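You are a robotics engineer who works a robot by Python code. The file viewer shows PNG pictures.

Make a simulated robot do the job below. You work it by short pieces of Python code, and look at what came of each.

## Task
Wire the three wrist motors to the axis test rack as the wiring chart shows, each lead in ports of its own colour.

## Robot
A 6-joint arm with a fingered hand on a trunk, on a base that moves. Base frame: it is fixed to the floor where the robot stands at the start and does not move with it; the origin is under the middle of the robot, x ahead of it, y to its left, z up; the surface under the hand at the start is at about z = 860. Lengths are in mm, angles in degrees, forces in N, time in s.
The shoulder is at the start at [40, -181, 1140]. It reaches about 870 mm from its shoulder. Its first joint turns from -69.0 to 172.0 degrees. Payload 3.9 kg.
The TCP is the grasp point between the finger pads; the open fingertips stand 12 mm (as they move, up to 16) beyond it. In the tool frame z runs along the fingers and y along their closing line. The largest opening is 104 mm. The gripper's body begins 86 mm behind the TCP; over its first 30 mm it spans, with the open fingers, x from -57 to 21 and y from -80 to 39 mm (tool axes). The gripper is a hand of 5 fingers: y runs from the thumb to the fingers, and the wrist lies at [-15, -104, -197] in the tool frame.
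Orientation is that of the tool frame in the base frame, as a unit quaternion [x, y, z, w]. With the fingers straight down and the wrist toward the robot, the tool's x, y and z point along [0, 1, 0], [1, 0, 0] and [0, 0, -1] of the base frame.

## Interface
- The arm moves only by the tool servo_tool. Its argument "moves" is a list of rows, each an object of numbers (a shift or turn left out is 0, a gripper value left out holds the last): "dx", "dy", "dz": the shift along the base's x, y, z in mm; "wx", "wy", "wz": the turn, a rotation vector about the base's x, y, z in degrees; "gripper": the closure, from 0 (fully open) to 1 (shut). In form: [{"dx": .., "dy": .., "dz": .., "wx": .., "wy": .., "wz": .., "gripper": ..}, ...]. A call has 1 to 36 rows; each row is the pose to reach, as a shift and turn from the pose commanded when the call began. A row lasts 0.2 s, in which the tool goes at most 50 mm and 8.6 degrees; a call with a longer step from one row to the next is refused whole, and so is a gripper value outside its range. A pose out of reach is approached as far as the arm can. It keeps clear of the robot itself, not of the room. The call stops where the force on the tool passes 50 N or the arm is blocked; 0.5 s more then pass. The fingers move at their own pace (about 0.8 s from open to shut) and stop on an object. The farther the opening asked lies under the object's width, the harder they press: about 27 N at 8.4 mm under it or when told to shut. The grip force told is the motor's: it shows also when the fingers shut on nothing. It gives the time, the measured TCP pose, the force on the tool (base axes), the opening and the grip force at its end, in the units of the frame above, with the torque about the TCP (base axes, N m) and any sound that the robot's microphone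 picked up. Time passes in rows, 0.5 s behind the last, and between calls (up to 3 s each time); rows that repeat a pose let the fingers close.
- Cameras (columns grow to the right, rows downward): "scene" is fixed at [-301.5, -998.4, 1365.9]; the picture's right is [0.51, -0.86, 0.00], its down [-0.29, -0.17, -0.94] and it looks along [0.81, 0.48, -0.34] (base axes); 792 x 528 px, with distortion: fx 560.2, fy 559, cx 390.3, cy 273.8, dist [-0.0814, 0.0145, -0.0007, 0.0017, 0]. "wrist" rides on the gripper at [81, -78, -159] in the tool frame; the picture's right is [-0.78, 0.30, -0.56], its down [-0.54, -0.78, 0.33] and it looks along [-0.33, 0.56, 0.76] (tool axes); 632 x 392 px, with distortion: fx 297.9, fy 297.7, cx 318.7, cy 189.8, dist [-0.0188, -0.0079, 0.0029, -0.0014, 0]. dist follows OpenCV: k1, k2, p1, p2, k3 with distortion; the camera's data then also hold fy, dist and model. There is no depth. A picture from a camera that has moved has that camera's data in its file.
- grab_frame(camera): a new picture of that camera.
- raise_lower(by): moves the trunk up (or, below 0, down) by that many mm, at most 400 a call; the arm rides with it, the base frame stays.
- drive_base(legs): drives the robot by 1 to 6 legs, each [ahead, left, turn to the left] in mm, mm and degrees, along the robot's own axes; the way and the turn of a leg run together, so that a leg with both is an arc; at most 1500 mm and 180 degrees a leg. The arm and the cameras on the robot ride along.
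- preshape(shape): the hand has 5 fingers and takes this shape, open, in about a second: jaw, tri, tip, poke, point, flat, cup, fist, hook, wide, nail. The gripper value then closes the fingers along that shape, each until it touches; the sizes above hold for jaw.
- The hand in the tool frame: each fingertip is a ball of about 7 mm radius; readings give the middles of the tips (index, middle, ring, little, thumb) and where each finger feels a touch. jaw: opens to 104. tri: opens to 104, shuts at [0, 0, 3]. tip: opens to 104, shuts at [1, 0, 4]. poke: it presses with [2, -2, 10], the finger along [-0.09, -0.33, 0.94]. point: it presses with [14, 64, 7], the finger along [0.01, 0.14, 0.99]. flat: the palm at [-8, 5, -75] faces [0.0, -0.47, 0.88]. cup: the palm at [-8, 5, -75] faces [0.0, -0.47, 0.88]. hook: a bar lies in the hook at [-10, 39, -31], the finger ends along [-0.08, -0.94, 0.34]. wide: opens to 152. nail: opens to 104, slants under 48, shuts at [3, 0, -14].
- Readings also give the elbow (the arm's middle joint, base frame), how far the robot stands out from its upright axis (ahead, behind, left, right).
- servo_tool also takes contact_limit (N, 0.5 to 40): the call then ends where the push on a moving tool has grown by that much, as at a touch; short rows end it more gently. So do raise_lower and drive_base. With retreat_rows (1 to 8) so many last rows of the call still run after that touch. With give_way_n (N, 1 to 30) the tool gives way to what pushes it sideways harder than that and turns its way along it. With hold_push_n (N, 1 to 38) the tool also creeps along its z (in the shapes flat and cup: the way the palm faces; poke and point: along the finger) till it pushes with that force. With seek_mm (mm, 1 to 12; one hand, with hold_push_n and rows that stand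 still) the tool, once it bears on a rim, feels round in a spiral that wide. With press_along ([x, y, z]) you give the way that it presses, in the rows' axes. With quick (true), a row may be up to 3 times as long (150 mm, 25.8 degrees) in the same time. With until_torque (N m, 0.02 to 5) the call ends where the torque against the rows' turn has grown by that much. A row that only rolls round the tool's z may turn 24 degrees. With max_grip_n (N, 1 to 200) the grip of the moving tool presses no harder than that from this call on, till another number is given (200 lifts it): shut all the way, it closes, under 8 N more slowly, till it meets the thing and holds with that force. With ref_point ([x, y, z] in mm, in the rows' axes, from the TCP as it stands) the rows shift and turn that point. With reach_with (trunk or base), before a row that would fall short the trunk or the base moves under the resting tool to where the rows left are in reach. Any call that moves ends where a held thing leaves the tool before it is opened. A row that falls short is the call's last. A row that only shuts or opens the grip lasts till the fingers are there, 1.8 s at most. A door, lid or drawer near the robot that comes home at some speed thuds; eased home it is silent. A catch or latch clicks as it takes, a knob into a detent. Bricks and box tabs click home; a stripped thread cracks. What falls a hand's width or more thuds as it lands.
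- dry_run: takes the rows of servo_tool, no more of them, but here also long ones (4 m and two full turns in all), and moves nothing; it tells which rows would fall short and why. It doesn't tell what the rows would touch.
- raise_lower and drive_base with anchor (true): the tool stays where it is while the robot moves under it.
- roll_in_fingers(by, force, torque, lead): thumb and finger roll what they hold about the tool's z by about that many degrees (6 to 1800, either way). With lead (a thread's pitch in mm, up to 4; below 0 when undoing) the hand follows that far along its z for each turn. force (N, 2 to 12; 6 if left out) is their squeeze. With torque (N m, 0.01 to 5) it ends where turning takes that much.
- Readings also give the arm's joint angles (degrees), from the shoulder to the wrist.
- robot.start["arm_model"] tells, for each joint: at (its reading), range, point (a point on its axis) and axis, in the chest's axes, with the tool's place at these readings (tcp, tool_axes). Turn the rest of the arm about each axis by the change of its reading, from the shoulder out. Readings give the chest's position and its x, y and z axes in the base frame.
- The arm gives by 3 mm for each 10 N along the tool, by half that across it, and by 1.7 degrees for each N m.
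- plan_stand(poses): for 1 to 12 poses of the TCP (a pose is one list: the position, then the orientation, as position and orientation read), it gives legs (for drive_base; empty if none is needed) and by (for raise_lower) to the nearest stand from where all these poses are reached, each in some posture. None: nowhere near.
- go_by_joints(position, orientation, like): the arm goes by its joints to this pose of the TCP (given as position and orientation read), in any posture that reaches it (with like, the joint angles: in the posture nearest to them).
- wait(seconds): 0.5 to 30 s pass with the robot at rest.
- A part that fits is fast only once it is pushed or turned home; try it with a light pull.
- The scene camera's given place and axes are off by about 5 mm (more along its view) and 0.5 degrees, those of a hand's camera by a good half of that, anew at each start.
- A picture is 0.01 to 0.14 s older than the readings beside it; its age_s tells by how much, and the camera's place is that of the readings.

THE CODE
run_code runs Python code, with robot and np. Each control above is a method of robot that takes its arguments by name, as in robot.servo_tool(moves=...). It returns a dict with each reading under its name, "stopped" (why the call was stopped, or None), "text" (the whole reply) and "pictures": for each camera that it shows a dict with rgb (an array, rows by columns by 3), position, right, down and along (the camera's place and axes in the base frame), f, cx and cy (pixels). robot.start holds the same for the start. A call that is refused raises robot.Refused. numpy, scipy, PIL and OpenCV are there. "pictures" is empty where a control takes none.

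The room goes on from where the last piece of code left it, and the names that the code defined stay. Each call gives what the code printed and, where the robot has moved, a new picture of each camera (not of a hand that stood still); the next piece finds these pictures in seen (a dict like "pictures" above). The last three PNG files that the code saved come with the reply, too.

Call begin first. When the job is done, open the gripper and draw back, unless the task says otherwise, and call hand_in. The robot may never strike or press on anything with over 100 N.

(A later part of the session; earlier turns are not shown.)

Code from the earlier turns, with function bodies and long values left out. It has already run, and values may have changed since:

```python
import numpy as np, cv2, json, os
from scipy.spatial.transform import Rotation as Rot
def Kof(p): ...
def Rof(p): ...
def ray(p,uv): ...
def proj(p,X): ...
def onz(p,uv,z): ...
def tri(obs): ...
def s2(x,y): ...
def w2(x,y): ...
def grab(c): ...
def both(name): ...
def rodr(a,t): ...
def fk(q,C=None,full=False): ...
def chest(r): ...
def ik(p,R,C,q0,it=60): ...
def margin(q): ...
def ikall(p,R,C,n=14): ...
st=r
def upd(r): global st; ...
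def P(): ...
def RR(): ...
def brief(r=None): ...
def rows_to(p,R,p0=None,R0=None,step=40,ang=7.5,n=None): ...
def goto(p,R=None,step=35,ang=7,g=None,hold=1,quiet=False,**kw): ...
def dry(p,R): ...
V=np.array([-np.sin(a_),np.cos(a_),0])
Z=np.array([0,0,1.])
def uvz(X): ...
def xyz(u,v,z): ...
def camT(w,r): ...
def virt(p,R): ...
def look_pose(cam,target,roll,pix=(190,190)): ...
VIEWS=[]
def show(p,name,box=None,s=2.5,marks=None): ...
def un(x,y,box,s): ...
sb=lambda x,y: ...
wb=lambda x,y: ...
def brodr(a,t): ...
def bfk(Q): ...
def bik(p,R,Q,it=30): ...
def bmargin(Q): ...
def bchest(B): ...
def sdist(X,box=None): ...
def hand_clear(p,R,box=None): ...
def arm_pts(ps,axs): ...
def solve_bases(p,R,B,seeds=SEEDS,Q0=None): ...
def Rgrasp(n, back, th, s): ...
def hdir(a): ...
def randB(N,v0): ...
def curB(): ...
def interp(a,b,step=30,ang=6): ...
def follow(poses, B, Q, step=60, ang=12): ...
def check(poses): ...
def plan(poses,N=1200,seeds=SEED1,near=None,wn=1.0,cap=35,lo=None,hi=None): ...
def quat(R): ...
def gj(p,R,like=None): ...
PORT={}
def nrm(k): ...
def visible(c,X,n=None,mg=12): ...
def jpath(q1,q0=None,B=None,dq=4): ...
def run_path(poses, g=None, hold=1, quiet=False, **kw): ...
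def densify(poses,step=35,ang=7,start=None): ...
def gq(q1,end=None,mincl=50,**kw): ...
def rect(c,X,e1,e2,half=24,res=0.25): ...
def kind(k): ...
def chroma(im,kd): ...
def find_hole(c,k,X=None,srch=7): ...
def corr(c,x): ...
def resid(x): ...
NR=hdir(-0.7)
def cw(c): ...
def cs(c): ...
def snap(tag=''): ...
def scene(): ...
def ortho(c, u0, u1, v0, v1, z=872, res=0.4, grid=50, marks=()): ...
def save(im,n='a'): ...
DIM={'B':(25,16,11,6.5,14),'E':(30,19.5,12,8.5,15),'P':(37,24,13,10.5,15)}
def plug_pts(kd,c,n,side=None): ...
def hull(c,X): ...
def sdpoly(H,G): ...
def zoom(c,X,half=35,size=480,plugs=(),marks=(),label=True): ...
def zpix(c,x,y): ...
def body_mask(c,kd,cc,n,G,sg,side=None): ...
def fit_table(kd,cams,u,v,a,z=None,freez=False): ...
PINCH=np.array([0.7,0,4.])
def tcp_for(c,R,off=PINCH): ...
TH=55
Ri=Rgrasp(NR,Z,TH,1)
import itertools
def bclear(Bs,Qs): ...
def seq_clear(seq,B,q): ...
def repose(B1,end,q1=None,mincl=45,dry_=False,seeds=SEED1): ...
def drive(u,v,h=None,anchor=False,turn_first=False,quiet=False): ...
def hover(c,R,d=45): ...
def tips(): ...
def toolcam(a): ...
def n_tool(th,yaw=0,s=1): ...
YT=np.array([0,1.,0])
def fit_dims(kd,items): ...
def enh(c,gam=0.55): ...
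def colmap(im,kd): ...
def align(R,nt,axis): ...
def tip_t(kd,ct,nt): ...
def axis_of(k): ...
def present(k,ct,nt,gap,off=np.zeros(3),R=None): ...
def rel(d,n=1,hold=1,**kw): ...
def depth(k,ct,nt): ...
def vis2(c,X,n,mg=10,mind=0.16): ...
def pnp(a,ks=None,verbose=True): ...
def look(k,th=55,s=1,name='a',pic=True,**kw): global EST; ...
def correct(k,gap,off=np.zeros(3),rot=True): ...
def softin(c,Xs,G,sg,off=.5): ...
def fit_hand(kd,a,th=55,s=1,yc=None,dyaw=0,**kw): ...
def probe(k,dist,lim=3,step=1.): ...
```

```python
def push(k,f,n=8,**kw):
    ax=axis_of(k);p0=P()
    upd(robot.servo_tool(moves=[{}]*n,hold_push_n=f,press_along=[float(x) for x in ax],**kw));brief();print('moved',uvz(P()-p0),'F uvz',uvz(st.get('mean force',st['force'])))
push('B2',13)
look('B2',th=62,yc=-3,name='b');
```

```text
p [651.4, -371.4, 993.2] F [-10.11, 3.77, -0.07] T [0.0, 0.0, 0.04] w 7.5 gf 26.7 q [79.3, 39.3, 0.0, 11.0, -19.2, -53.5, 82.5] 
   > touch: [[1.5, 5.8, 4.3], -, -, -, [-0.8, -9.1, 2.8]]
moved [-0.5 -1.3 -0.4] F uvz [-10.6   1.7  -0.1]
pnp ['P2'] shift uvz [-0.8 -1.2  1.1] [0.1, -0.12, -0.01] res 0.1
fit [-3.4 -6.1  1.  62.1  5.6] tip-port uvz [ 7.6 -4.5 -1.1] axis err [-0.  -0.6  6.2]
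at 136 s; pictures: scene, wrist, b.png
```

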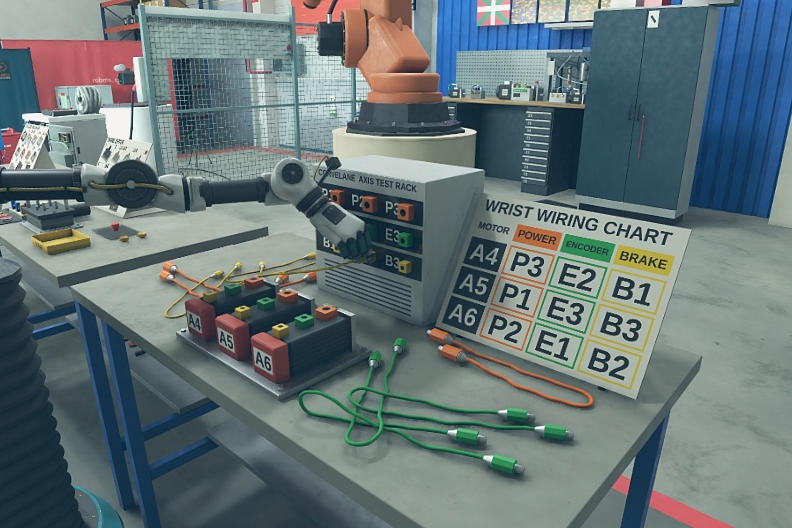

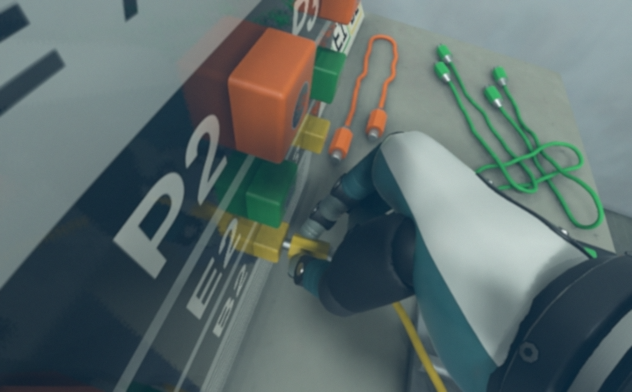

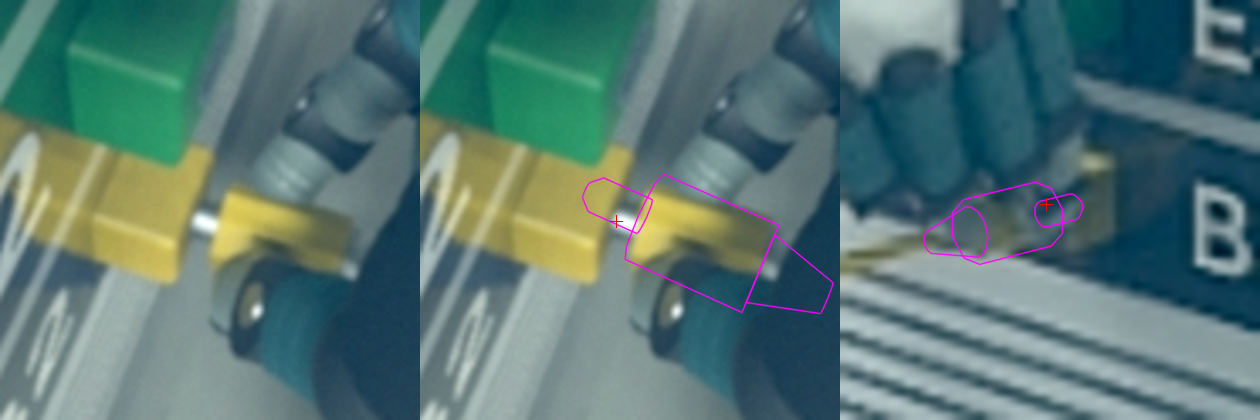

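```python
for i in range(4):
    rel(-NR*5,3,hold=2);print(uvz(P()),uvz(st['mean force']),st['joint angles'][3])
rel(-NR*10,2)
print(curB());Bn,Q,sc=plan([(P(),RR()),(P()+NR*45,RR())],lo=[0,-500,5,50],hi=[15,600,17,65],wn=0.3)
```

```text
[ 710.1 -236.   994.9] [-5.4  0.4 -1.6] 23.3
[ 709.3 -234.2  993.2] [ 2.  -1.8 -2.2] 29.6
[ 706.7 -233.4  993.3] [11.6 -4.1 -3.1] 34.6
[ 696.7 -234.3  994.3] [ 0.3  0.2 -0.2] 37.8
[ 16.6 399.5  11.1  57.2]
stand [  0.  207.8   5.   65. ] score 27.4 q0 [ 55.1  18.3   0.   61.1 -22.8 -85.2  89.8] q1 [ 66.3  16.2   0.   39.6 -27.2 -74.9  93.3]
at 141 s; pictures: scene, wrist
```

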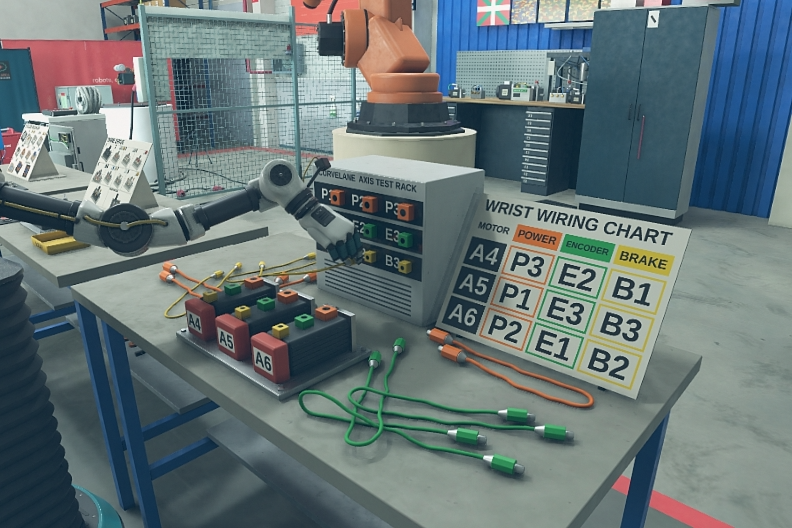

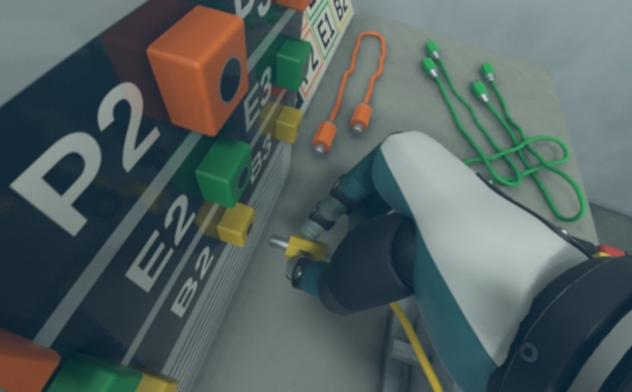

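```python
rel(-NR*10,2);pA,RA=P(),RR()
drive(12,230,anchor=True);print(uvz(P()-pA),np.degrees(Rot.from_matrix(RR()@RA.T).as_rotvec()))
look('B2',th=62,yc=-3,name='a');
```

```text
p [618.0, -361.3, 995.4] F [-0.2, 1.0, 0.0] T [-0.02, 0.0, 0.02] w 8.1 gf 12.2 q [44.7, 31.4, 0.0, 77.0, -12.2, -94.0, 91.7] 
   > touch: [[1.8, 6.5, 4.3], -, -, -, [1.5, -9.8, 3.3]]
base [ 10.  224.8  10.8  57.4]
[-0.2 -0.6  0.9] [-0.2  0.  -0.2]
pnp ['B2', 'E2', 'P2'] shift uvz [-3.2 -1.4 -0.1] [0.05, -0.31, -0.04] res 1.7
fit [-1.4 -6.1  1.  62.1  4.1] tip-port uvz [-27.3  -0.8   0. ] axis err [-0.  -0.2  4.6]
at 151 s; pictures: scene, wrist, a.png
```

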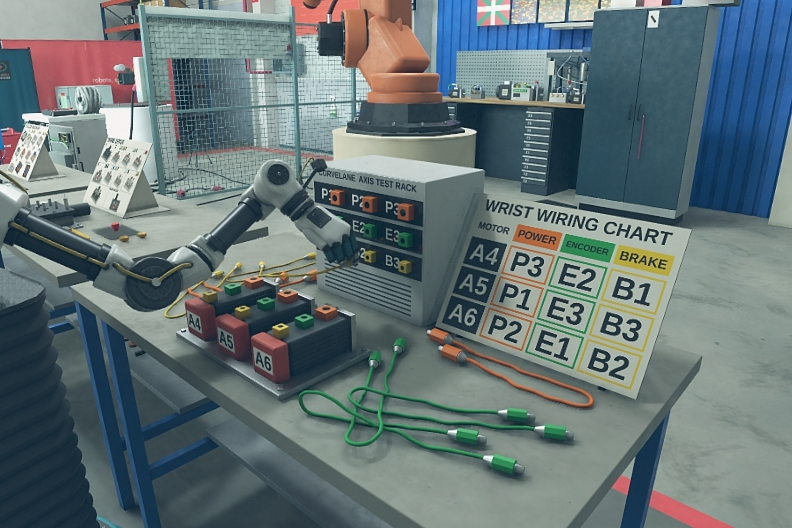

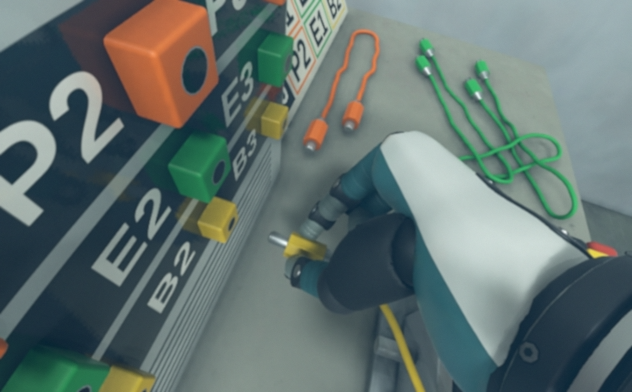

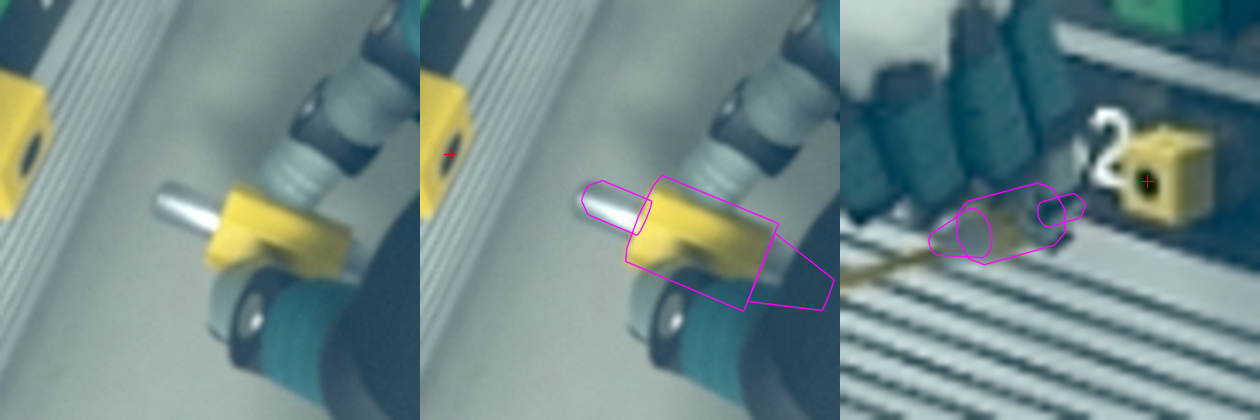

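```python
correct('B2',4,off=0.6*Z,rot=False);look('B2',th=62,yc=-3,pic=False)
probe('B2',12,3)
pS=P()
for i in range(8):
    rel(NR*1.8,2,hold=2);F=uvz(st['mean force']);print(i,uvz(P()-pS),F,st['grasp_force'],[l for l in st['text'].split('\n') if 'sound' in l or 'click' in l or 'hear' in l])
    if F[0]<-17 or np.abs(F[1:]).max()>6:break
look('B2',th=62,yc=-3,name='a');
```

```text
corr [23.3  0.8  0.6]
pnp ['P2'] shift uvz [-2.4 -1.   0.3] [0.06, -0.16, -0.02] res 0.1
fit [-1.3 -6.   1.  62.2  4.2] tip-port uvz [-4.1  0.7  0.7] axis err [-0.  -0.2  4.7]
p [641.5, -365.0, 996.1] F [0.3, 0.0, 0.4] T [0.02, 0.04, -0.02] w 8.6 gf 17.6 q [50.5, 28.7, 0.0, 67.9, -15.6, -89.6, 90.8] STOP:stopped in row 5: the force on the tool changed by as much as was asked; the commanded pose now lies on the row's line, as far along as the tool got
   > touch: [[0.9, 6.2, 3.9], -, -, -, [2.7, -9.5, 3.4]]
   > stopped in row 5: the force on the tool changed by as much as was asked; the commanded pose now lies on the row's line, as far along as the tool got
depth -2.8 F uvz [0.3 0.1 0.4]
0 [ 1.6 -2.1 -0.7] [-3.4 -0.2 -0.5] 27.0 []
1 [ 1.9 -2.1 -0.4] [-4.6 -1.  -0.7] 26.8 []
2 [ 2.8 -1.4  0.3] [-7.7 -0.8 -0.3] 26.7 []
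3 [ 4.5 -2.4 -0.3] [-10.1  -0.9  -0.5] 27.3 []
4 [ 5.3 -2.3 -1.1] [-11.3  -0.1  -0. ] 26.6 []
5 [ 6.7 -2.9 -1.2] [-14.1   0.6  -0.5] 27.1 []
6 [ 8.  -2.2 -0.8] [-14.3   0.4  -1.2] 26.9 []
7 [ 9.8 -2.2 -0.3] [-15.1   0.6  -0.9] 27.1 []
fit [-7.2 -5.8  1.  62.  -2.3] tip-port uvz [3.6 2.  0.3] axis err [-0.  -1.  -1.4]
at 169 s; pictures: scene, wrist, a.png
```

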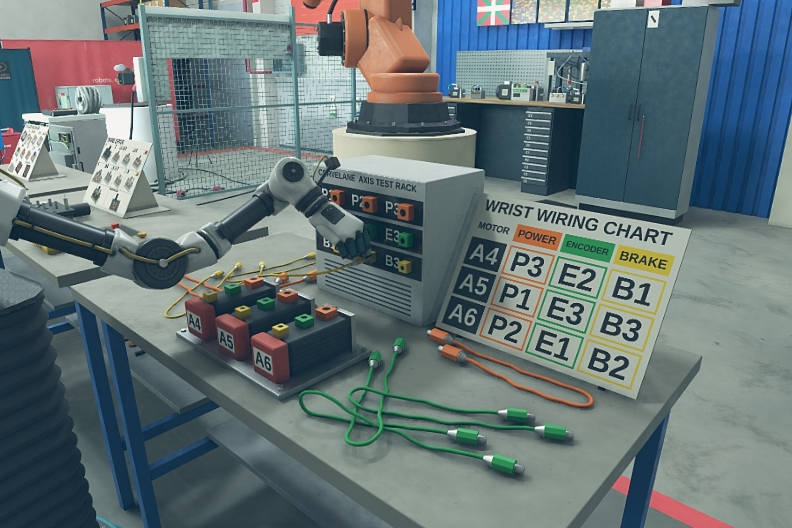

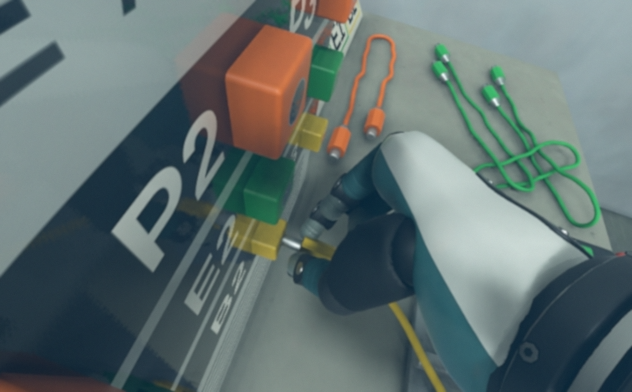

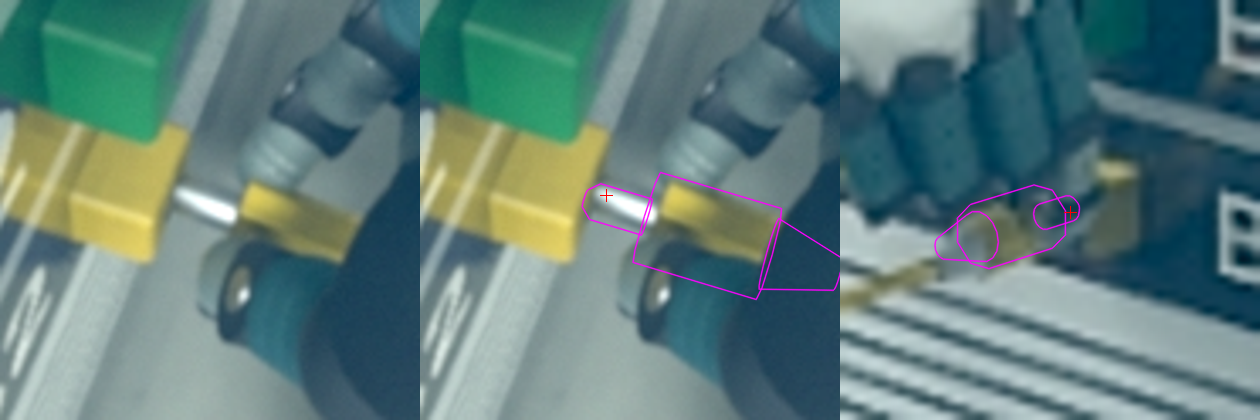

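```python
rel(-NR*8,4);rel(-NR*40,4,hold=2);brief()
Rl=Rgrasp(hdir(0),Z,60,1)
path=[tcp_for(xyz(650,-100,1010),Rl),tcp_for(xyz(680,60,1010),Rl),tcp_for(xyz(720,160,980),Rl)]
sc,hc=check(path)
if sc<8: plan([(P(),RR())]+path,lo=[0,-500,5,50],hi=[15,600,17,65],wn=0.3)
a=snap();save(zoom(enh(toolcam(a),.8),PINCH,35,400))
```

```text
p [609.1, -358.4, 996.0] F [-0.42, 0.11, -0.16] T [0.0, -0.01, -0.01] w 9.3 gf 12.3 q [43.5, 31.9, 0.0, 79.1, -11.6, -95.2, 92.0] 
   > touch: [[1.6, 4.7, 3.7], -, -, -, [2.1, -10.7, 3.9]]
path score 6.7 endq [ 59.2 -16.3   0.   51.3 -54.4 -93.5 113. ] hand clear [54. 22.]
stand [  0.  404.4   8.   65. ] score 20.6 q0 [ 67.4  38.7   0.   29.5 -10.3 -61.8  80.1] q1 [ 54.9  -0.5   0.   60.3 -40.9 -88.3 101. ]
at 173 s; pictures: scene, wrist, a.png
```

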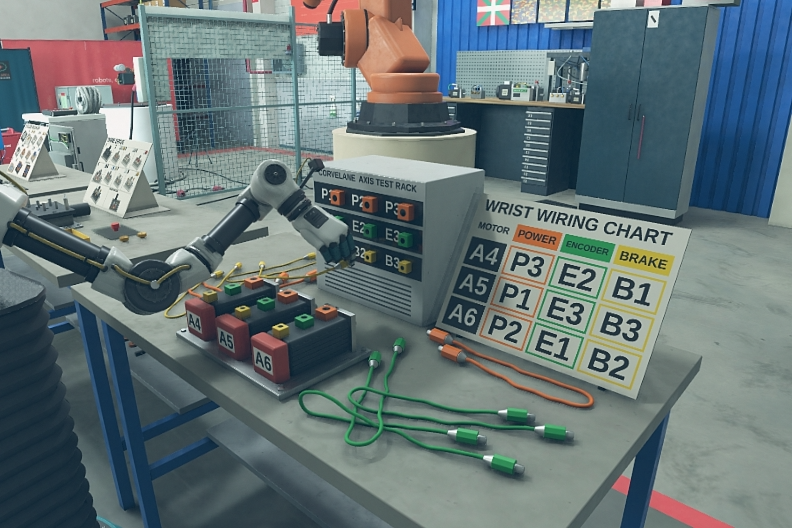

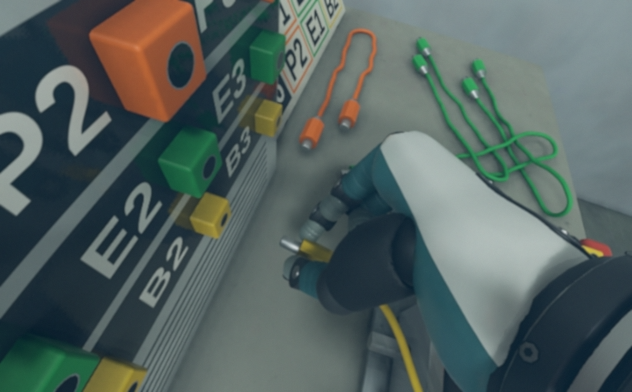

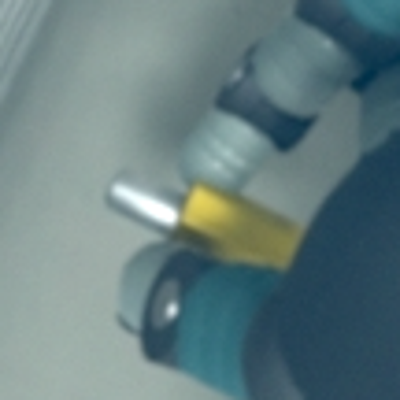

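```python
def cont(pose,B0,Q0,B1,order=((0,1),(2,),(3,)),n=4):
    B=np.tile(B0,(len(B1),1)).astype(float);Q=np.tile(Q0,(len(B1),1)).astype(float);sc=np.full(len(B1),99.)
    for idx in order:
        idx=list(idx);Bs=B.copy()
        if np.abs(B1[:,idx]-Bs[:,idx]).max()<1e-6: continue
        for t in np.arange(1,n+1)/n:
            B[:,idx]=Bs[:,idx]+(B1[:,idx]-Bs[:,idx])*t;ok=np.where(sc>-20)[0]
            if not len(ok):return sc,Q
            s,Qn=solve_bases(*pose,B[ok],Q0=Q[ok]);s[np.abs(Qn-Q[ok]).max(1)>60]=-99;sc[ok]=np.minimum(sc[ok],s);Q[ok]=Qn
    return sc,Q
ORD=list(itertools.permutations(((0,1),(2,),(3,))))
def anchor_plan(B1,pose=None,B0=None,q0=None):
    pose=pose or (P(),RR());B0=curB() if B0 is None else B0;q0=np.array(st['joint angles'],float) if q0 is None else q0
    res=[]
    for m in(1,3):
        for o in ORD:
            B,q,s=B0,q0,99
            for j in range(m):
                Bj=B0+(B1-B0)*(j+1)/m;s1,Q=cont(pose,B,q,Bj[None],o,n=6//m);s=min(s,s1[0]);B,q=Bj,Q[0]
                if s<-20:break
            res.append((s-(3 if m>1 else 0),m,o,q))
        best=max(res,key=lambda x:x[0])
        if best[0]>12:break
    return best
def anchor_to(B1):
    B1=np.array(B1,float);s,m,o,q=anchor_plan(B1);print('anchor score',round(s,1),m,o,q);assert s>3
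    pA,RA=P(),RR();B0=curB()
    for j in range(m):
        Bj=B0+(B1-B0)*(j+1)/m
        for idx in o:
            b=curB()
            if idx==(0,1) and np.abs(Bj-b)[:2].max()>8: drive(min(Bj[0],20),Bj[1],anchor=True,quiet=True)
            elif idx==(2,) and abs(Bj[2]-b[2])>1.5: upd(robot.drive_base(legs=[[0.,0.,float(Bj[2]-b[2])]],anchor=True))
            elif idx==(3,) and abs(Bj[3]-b[3])>12: upd(robot.raise_lower(by=float(Bj[3]-b[3]),anchor=True))
            else: continue
            if st['stopped']: brief();raise RuntimeError('anchor stopped')
    print('base',curB(),'drift',uvz(P()-pA),'q',st['joint angles'],'w',st['grip_width'])
anchor_to([12,420,11,57])
sc,hc=check(path)
if sc>8:
    run_path(densify(path,16,4),hold=2)
    a=snap();save(ortho(a,520,1000,-60,400,z=868,res=.6))
```

```text
anchor score 18.8 1 ((0, 1), (2,), (3,)) [ 60.4  45.9   0.   38.5  -2.3 -66.3  79.1]
base [ 14.5 420.9  10.8  56.7] drift [ 2.1 -2.5 -1.6] q [57.9, 46.3, 0.0, 42.7, -1.5, -68.6, 79.9] w 8.1
path score 15.8 endq [ 51.1   4.8   0.   70.3 -37.2 -93.1  97.7] hand clear [52. 22.]
p [734.4, 20.9, 984.1] F [-0.06, 0.05, -0.29] T [0.01, 0.03, 0.04] w 9.0 gf 12.0 q [50.5, 4.1, 0.0, 71.6, -38.2, -93.8, 97.3] 
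   > touch: [[3.8, 6.3, 4.0], -, -, -, [4.2, -9.8, 2.1]]
at 184 s; pictures: scene, wrist, a.png
```

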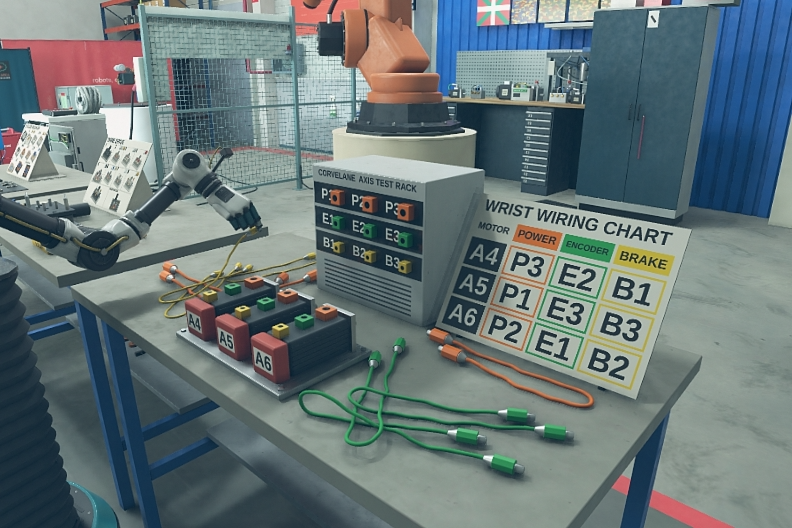

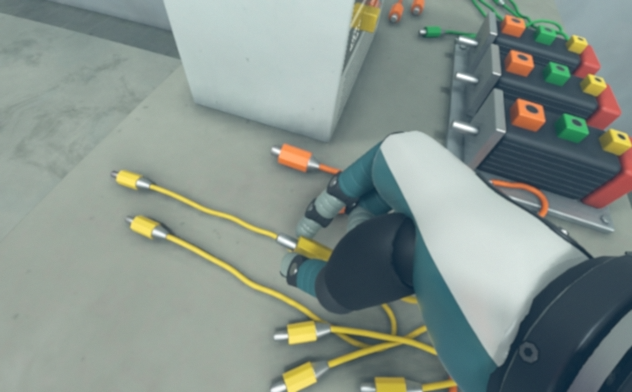

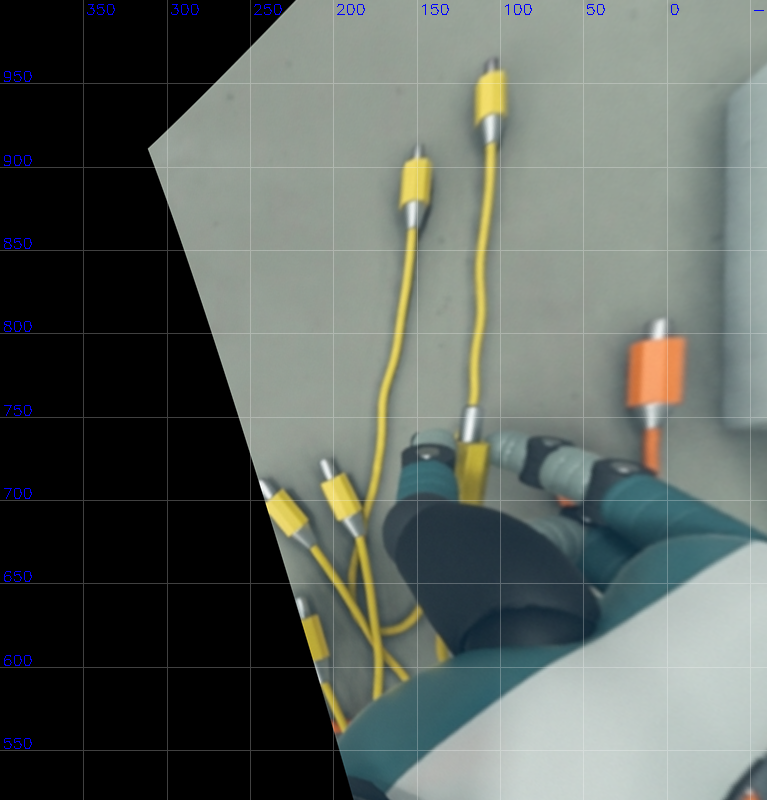

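```python
Rl=Rgrasp(hdir(22),Z,60,1)
path=[tcp_for(xyz(800,240,930),Rl),tcp_for(xyz(815,245,885),Rl)]
sc,hc=check(path+[tcp_for(xyz(815,245,868),Rl)]);assert sc>8
run_path(densify(path,14,4),hold=1)
rel(-20*Z,14,contact_limit=2.5);brief()
upd(robot.servo_tool(moves=[{'gripper':g} for g in(0.82,0.76,0.7,0.62,0.6)]));rel(15*Z,2)
cp_=P()+RR()@PINCH-15*Z;Rp=Rgrasp(hdir(22),Z,TH,1)
goto(*hover(cp_-8*hdir(22),Rp,40),hold=2,quiet=True)
a=snap();save(zoom(a,cp_,50,450));print(uvz(cp_))
```

```text
path score 21.8 endq [ 60.2   1.2   0.   31.3 -36.1 -56.8 100.1] hand clear [13.  0.]
p [845.2, 81.6, 888.3] F [0.3, -0.8, 0.3] T [-0.01, 0.0, 0.01] w 10.0 gf 12.2 q [59.6, 1.0, 0.0, 35.8, -35.2, -60.6, 97.6] 
   > touch: [[1.7, 5.8, 4.0], -, -, -, [2.4, -10.3, 2.6]]
p [843.5, 80.7, 873.7] F [0.2, 0.0, 0.0] T [-0.04, 0.0, -0.02] w 9.0 gf 11.9 q [59.4, 1.1, 0.0, 33.5, -36.0, -58.5, 99.3] STOP:stopped in row 13: the force on the tool changed by as much as was asked; the commanded pose now lies on the row's line, as far along as the tool got
   > touch: [[1.3, 6.3, 2.6], -, -, -, [2.2, -10.0, 3.6]]
   > stopped in row 13: the force on the tool changed by as much as was asked; the commanded pose now lies on the row's line, as far along as the tool got
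[814.8 243.7 872. ]
at 196 s; pictures: scene, wrist, a.png
```

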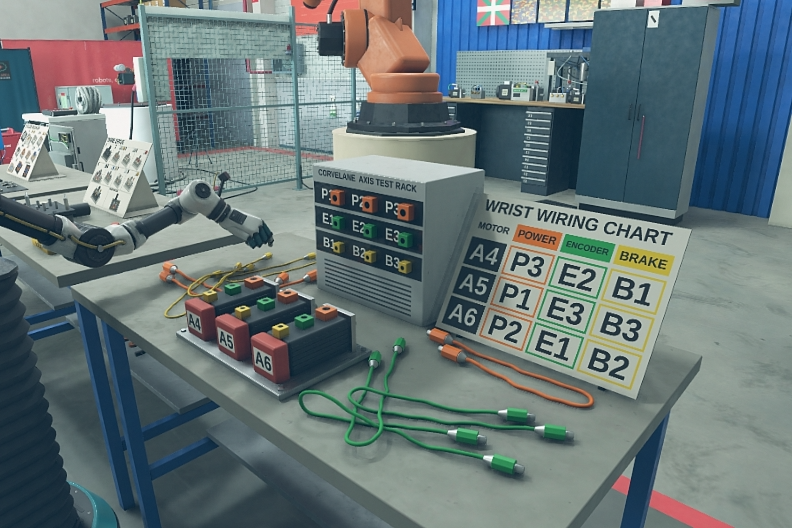

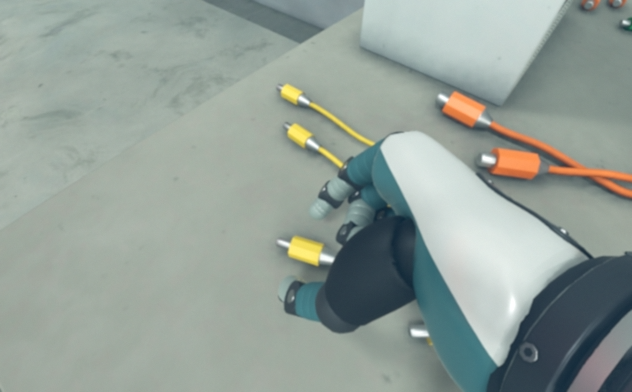

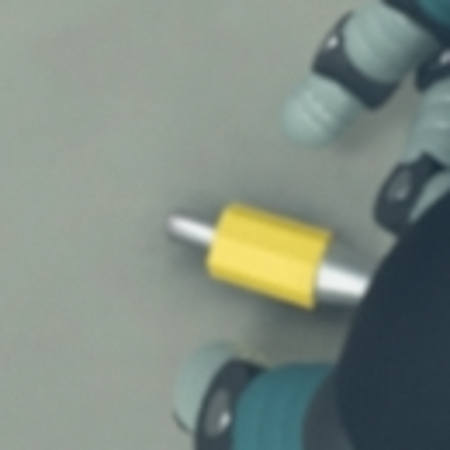

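```python
TZ=861.
def selfcam(a): return dict(virt(a['tcp'],a['R']),rgb=a['rgb'])
def move_rel_to(p1,R1,step=10,ang=4,g=None,hold=2,**kw):
    rows=rows_to(p1,R1,step=step,ang=ang);rows+=[dict(rows[-1]) for _ in range(hold)]
    if g is not None:
        for x in rows:x['gripper']=g
    return upd(robot.servo_tool(moves=rows,**kw))
def gopen(w): return float(np.clip(1-(w-1)/101,0,1))
def grasp_pose(c,n,th,s,back=2.):
    R=rodr(n,np.radians(1.0*s))@Rgrasp(n,Z,th,s);return tcp_for(c-back*n,R,np.array([0.8,-1.5,3.5]))
def descend(kd,u,v,a_,th=55,s=1,back=2.,extra=15):
    global GR
    a=snap();c=selfcam(a);x,(cc,n)=fit_table(kd,[c],u,v,a_);print('plug',x);t0=zoom(c,cc,40,360,[(kd,cc,n)])
    assert np.hypot(x[0]-u,x[1]-v)<15
    p,R=grasp_pose(cc,n,th,s,back);W=DIM[kd][1]
    move_rel_to(p+(W+6)*Z,R,g=gopen(W+extra),hold=1);assert not st['stopped']
    p2=p+7*Z;move_rel_to(p2,R,step=4,contact_limit=4)
    if st['stopped']:brief()
    a=snap();c=selfcam(a);x,(cc,n)=fit_table(kd,[c],*x[:3]);print('plug',x);t1=zoom(c,cc,40,360,[(kd,cc,n)])
    GR=dict(kd=kd,th=th,s=s,c=cc,n=n,back=back,tiles=[t0,t1]);save(np.hstack([t0,t1]))
def pinch(lift=25):
    kd,th,s=GR['kd'],GR['th'],GR['s'];p,R=grasp_pose(GR['c'],GR['n'],th,s,GR['back']);p[2]=P()[2]
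    move_rel_to(p,R,step=3,ang=2,hold=1)
    rel(-14*Z,14,contact_limit=2.5);print('touch z',uvz(tips()[[0,4]])[:,2],[l for l in st['text'].split('\n') if l.startswith('touch')],st['force'])
    assert tips()[[0,4],2].min()<873.5
    kw=dict(hold_push_n=3.5,press_along=[0,0,-1])
    if kd=='P': rel(3*Z,1);kw={}
    else: upd(robot.servo_tool(moves=[{}]*3,**kw))
    for f,m in((4,3),(8,2),(14,2),(200,2)):
        upd(robot.servo_tool(moves=[{'gripper':1}]*m,max_grip_n=f,**kw));print(f,st['grip_width'],st['grasp_force'],round(P()[2],1),end=' | ')
    rel(lift*Z,5,hold=2);print();brief()
    a=snap();x,(ct,nt),c=fit_hand(kd,a,th,s);print('in hand',x)
    e=enh(c,.8);save(np.hstack(GR['tiles'][1:]+[zoom(e,PINCH,32,360),zoom(e,PINCH,32,360,[(kd,ct,nt,YT)])]));GR['x']=x;GR['img']=a
descend('B',808,241,20);pinch()
```

```text
plug [803.6 242.9  20.5 869.1]
plug [806.3 241.9  20.1 869.1]
touch z [869.5 870. ] [] [0.1, -0.1, -0.3]
4 7.3 4.2 871.7 | 8 10.6 8.0 871.1 | 14 10.7 13.9 870.4 | 200 8.3 27.2 872.5 | 
p [831.7, 79.2, 895.3] F [0.13, -0.01, 0.24] T [-0.01, 0.05, 0.01] w 9.4 gf 12.2 q [53.3, 1.2, 0.0, 47.8, -33.8, -62.4, 98.8] 
   > touch: [[1.7, 7.2, 4.6], -, -, -, [2.4, -7.8, 3.2]]
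in hand [ 0.5 -2.3  1.  55.  -0.8]
at 208 s; pictures: scene, wrist, a.png
```

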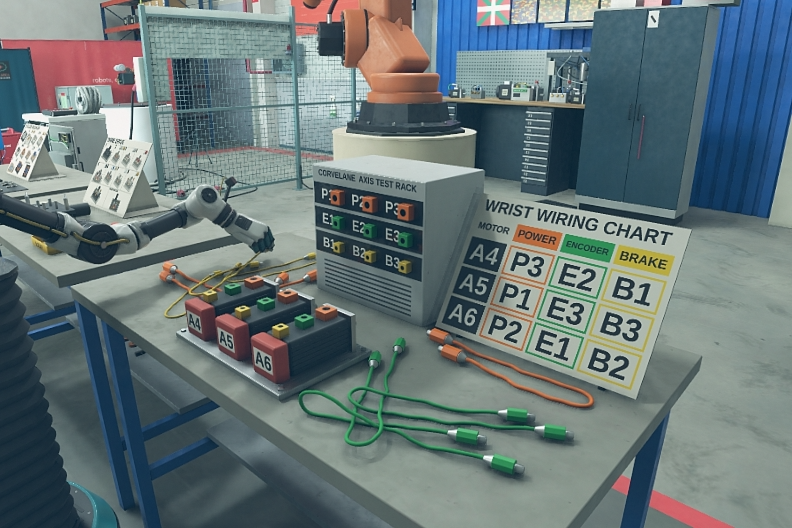

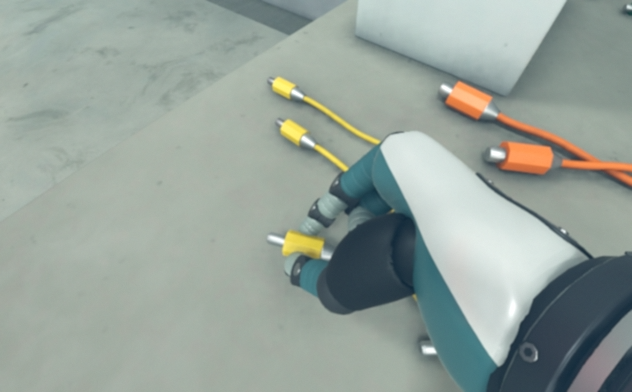

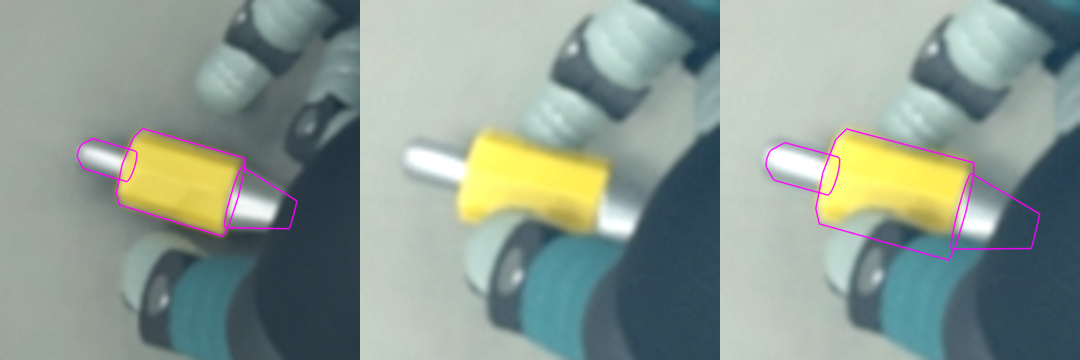

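```python
path=[tcp_for(xyz(780,200,980),Rgrasp(hdir(15),Z,TH,1)),tcp_for(xyz(670,50,1020),Rgrasp(hdir(5),Z,TH,1)),tcp_for(xyz(650,-100,1020),Ri),tcp_for(xyz(655,-200,1010),Ri)]
sc,hc=check(path);assert sc>10
run_path(densify(path,16,4))
path=[tcp_for(xyz(660,-275,1000),Ri),tcp_for(PORT['B2']-NR*50,Ri)]
B,Q,sc=plan([(P(),RR())]+path+[tcp_for(PORT['B2']+NR*10,Ri)],wn=0.3)
anchor_to(B);sc,hc=check(path);assert sc>10
run_path(densify(path,12,4),hold=2)
look('B2',yc=-1.5);
```

```text
path score 18.2 endq [ 38.2  52.8   0.   67.6  10.2 -73.5  93.9] hand clear [47. 12.]
p [602.6, -321.4, 1012.6] F [0.0, 0.5, -0.6] T [-0.03, -0.01, 0.02] w 9.6 gf 12.2 q [37.4, 52.9, 0.0, 69.8, 9.5, -75.3, 94.8] 
   > touch: [[1.5, 6.8, 3.6], -, -, -, [2.3, -8.7, 3.0]]
stand [ 15.  281.6  20.2 195. ] score 40.2 q0 [  5.6  50.4   0.   83.1   3.4 -74.5 123.9] q1 [ 34.3  40.2   0.   44.5  -8.6 -56.  109.5]
anchor score 40.5 1 ((3,), (0, 1), (2,)) [  5.6  50.4   0.   83.1   3.4 -74.5 123.9]
base [ 14.  283.   20.2 198.1] drift [-2.4 -1.4  0.4] q [4.8, 50.7, 0.0, 85.0, 3.2, -76.0, 124.8] w 9.1
path score 40.9 endq [ 12.2  48.1   0.   69.2   1.8 -65.2 118.8] hand clear [50.  4.]
p [615.7, -359.4, 992.8] F [0.03, 0.26, -0.19] T [-0.03, 0.02, 0.02] w 9.1 gf 12.3 q [11.5, 48.3, 0.0, 71.8, 1.8, -67.0, 119.2] 
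   > touch: [[0.8, 6.9, 4.3], -, -, -, [0.2, -8.4, 3.8]]
pnp ['B2', 'B3', 'E2', 'E3', 'P2'] shift uvz [-1.4 -1.6  0.9] [-0.01, -0.19, 0.02] res 1.0
fit [-1.7 -3.5  1.  55.   6.1] tip-port uvz [-28.3  -1.6  -1.2] axis err [0.  0.1 6. ]
at 230 s; pictures: scene, wrist, a.png
```

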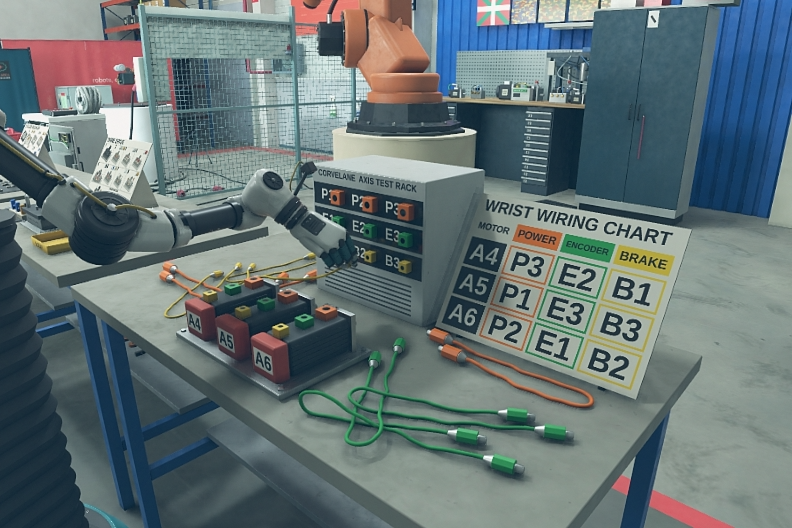

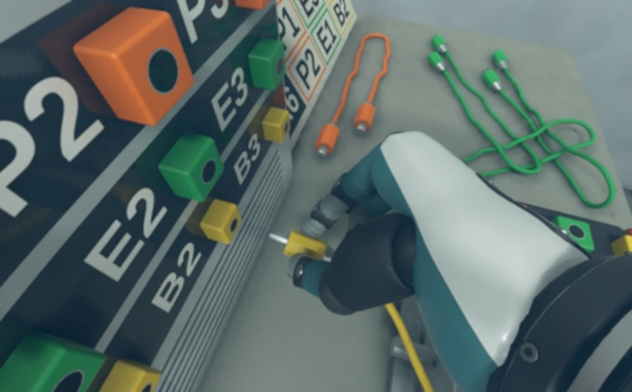

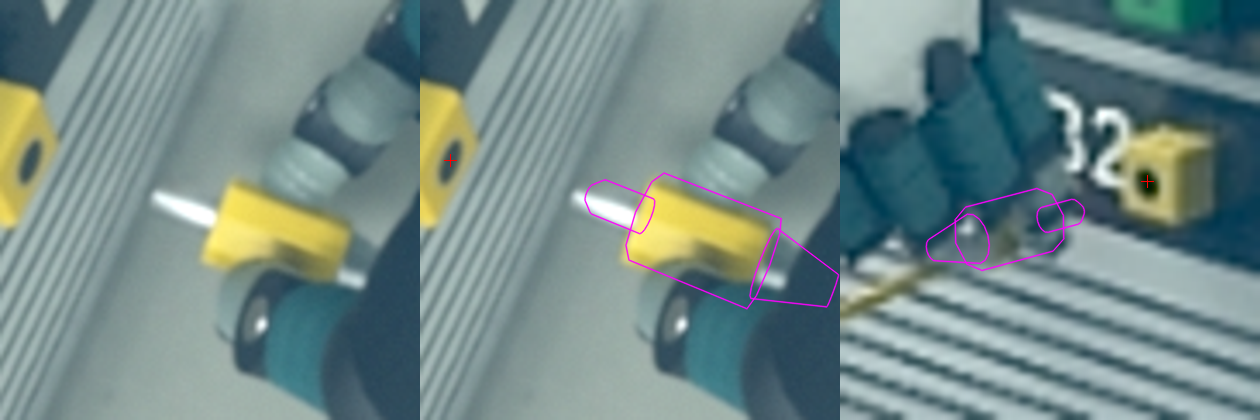

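```python
def hyp(k,ths,s=1,yc=-1.5,a=None,name='a'):
    a=a or VIEWS[-1];p,R=EST[:2];kd=kind(k);se=enh(scene(),.6);tl=[]
    c=enh(toolcam(a),.8);ctr=PINCH+n_tool(55,0,s)*5
    tl.append(np.vstack([zoom(c,ctr,26,380),zoom(se,p+R@PINCH,42,380)]))
    for th in ths:
        x,(ct,nt),_=fit_hand(kd,a,th,s,yc=yc);print(th,x)
        tl.append(np.vstack([zoom(c,ctr,26,380,[(kd,ct,nt,YT)]),zoom(se,p+R@PINCH,42,380,[(kd,p+R@ct,R@nt,R[:,1])])]))
    save(np.hstack(tl),name)
hyp('B2',(62,68,74))
```

```text
62 [-0.9 -3.5  1.  62.   3.3]
68 [-0.5 -3.4  1.  68.   0.7]
74 [-0.3 -3.2  1.  73.7  1.9]
at 230 s; pictures: a.png
```

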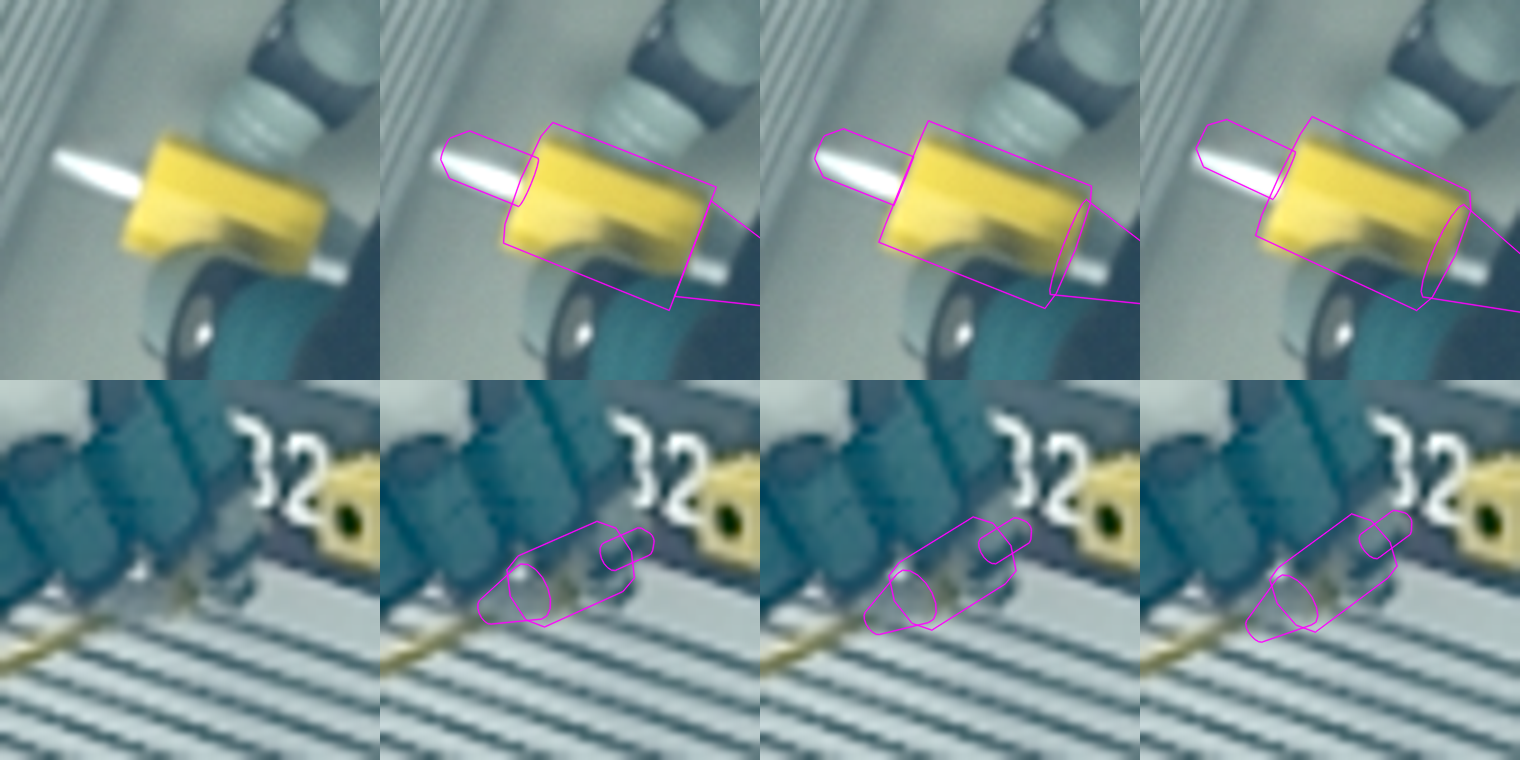

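```python
def correct(k,gap,off=np.zeros(3),rot=1.0):
    p,R,ct,nt=EST
    w=Rot.from_matrix(align(R,nt,axis_of(k))@R.T).as_rotvec()*rot;R1=Rot.from_rotvec(w).as_matrix()@R
    p1=PORT[k]+off-gap*axis_of(k)-R1@tip_t(kind(k),ct,nt)
    rows=rows_to(p1,R1,p,R,step=6,ang=2);rows+=[dict(rows[-1])]*2;print('corr',uvz(p1-p))
    upd(robot.servo_tool(moves=rows))
def MF(): return uvz(st.get('mean force',st['force']))
look('B2',th=65,yc=-2.3,pic=False);correct('B2',10,rot=0.5)
look('B2',th=65,yc=-2.3,pic=False);correct('B2',3,rot=0)
look('B2',th=65,yc=-2.3,name='a')
for i in range(4):
    rel(NR*(2 if i==0 else 1.2),2,hold=2);print(MF(),st['grasp_force'])
look('B2',th=65,yc=-2.3,name='b');
```

```text
pnp ['B2', 'B3', 'E2', 'E3', 'P2'] shift uvz [-1.5 -1.5  1. ] [-0.05, -0.25, 0.02] res 1.2
fit [-0.8 -3.4  1.  65.   2.1] tip-port uvz [-27.5   1.    3. ] axis err [ 0.1 10.1  2.1]
corr [17.6 -1.3 -0.7]
pnp ['B2', 'E2', 'P2'] shift uvz [-0.5 -2.   0.4] [-0.01, -0.16, -0.04] res 1.7
fit [ 0.1 -3.9  1.  65.   5.6] tip-port uvz [-9.1 -1.3  1.3] axis err [0.1 5.1 4.5]
corr [ 6.1  1.4 -1.3]
pnp ['B2', 'E2', 'P2'] shift uvz [-2.2 -0.8  0.6] [0.04, -0.27, -0.01] res 1.4
fit [-0.3 -3.9  1.  65.   4.7] tip-port uvz [-2.7  0.4 -0.9] axis err [0.1 5.3 3.6]
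[0.1 0.1 0.2] 12.0
[-0.3 -0.5 -0.1] 12.3
[-2.6 -0.4 -0.5] 27.3
[-3.4 -0.2 -0.5] 26.8
pnp ['P2'] shift uvz [-0.4 -0.9  0.8] [0.08, -0.09, -0.02] res 0.1
fit [-1.3 -3.1  1.  65.   2.9] tip-port uvz [-1.2  2.1  0.7] axis err [0.1 5.1 1.9]
at 239 s; pictures: scene, wrist, a.png, b.png
```

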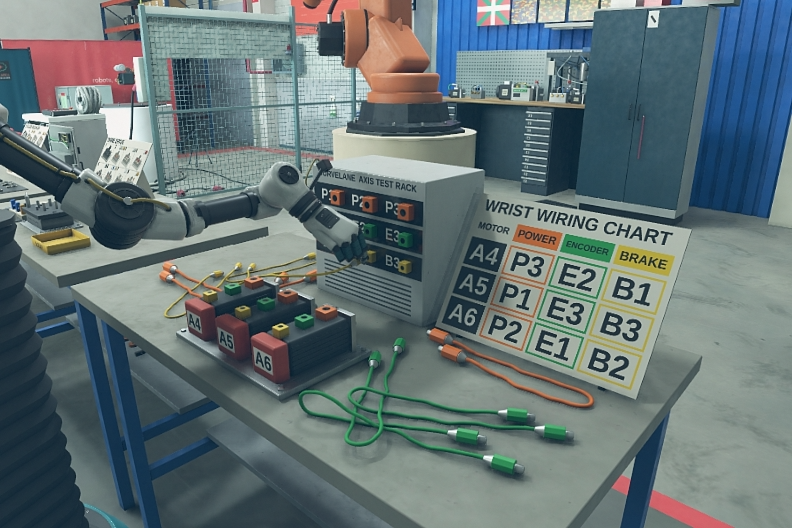

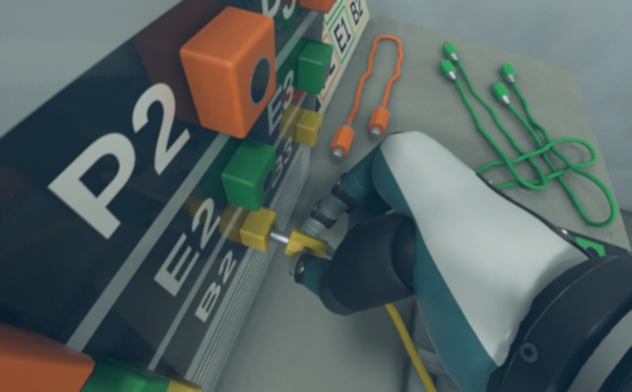

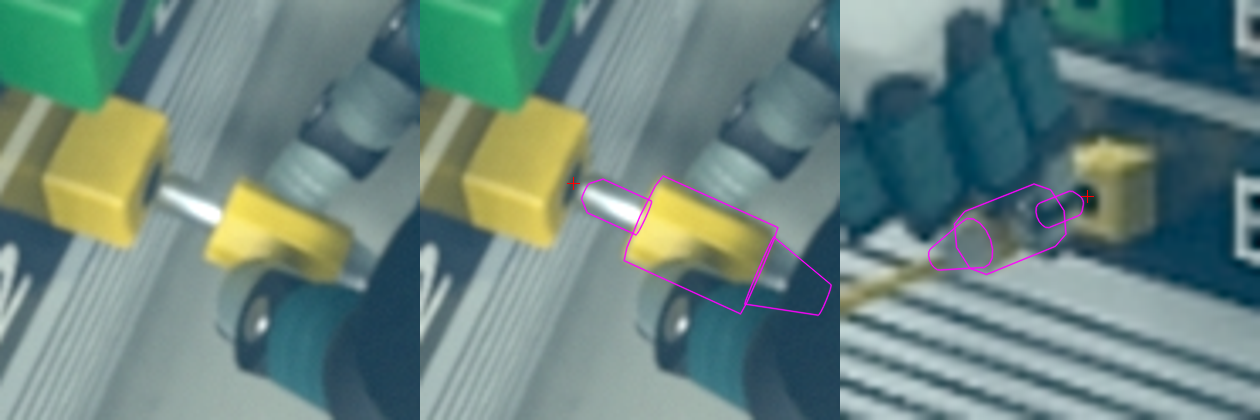

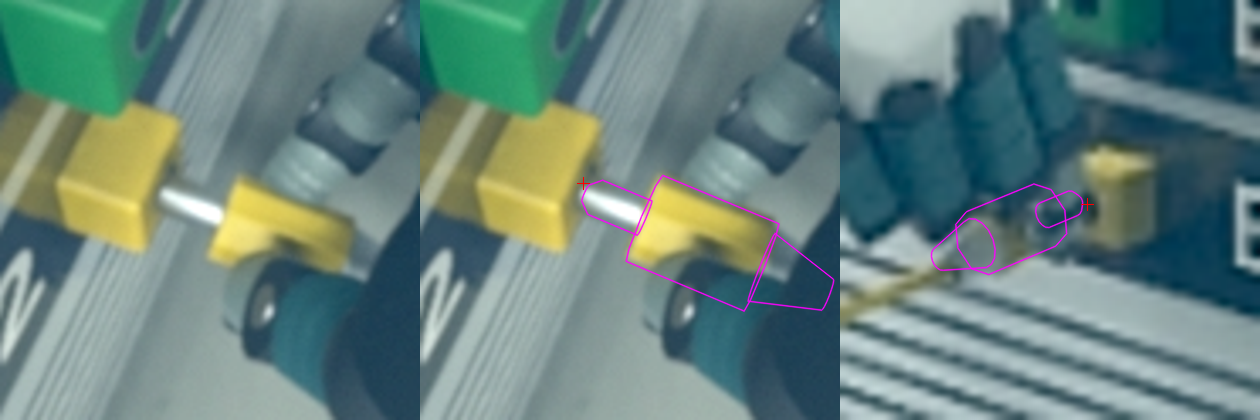

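```python
rel(-NR*4,2);rel(-V*2.4,1,hold=2);print(MF(),st['grasp_force'])
for i in range(4):
    rel(NR*(1.6 if i==0 else 1.2),2,hold=2);print(MF(),st['grasp_force'])
look('B2',th=65,yc=-2.3,name='b');
```

```text
[-0.1  0.6 -0.3] 12.4
[-1.3  0.  -0.4] 12.7
[-2.5  0.2 -0.5] 27.0
[-3.4  0.1 -0.7] 27.0
[-4.7  0.1 -0.7] 26.9
pnp ['P2'] shift uvz [-2.5 -1.1  0.3] [0.07, -0.16, -0.02] res 0.1
fit [-2.2 -2.9  1.  65.   2.5] tip-port uvz [-0.4 -0.5 -0.7] axis err [0.1 5.2 1.5]
at 246 s; pictures: scene, wrist, b.png
```

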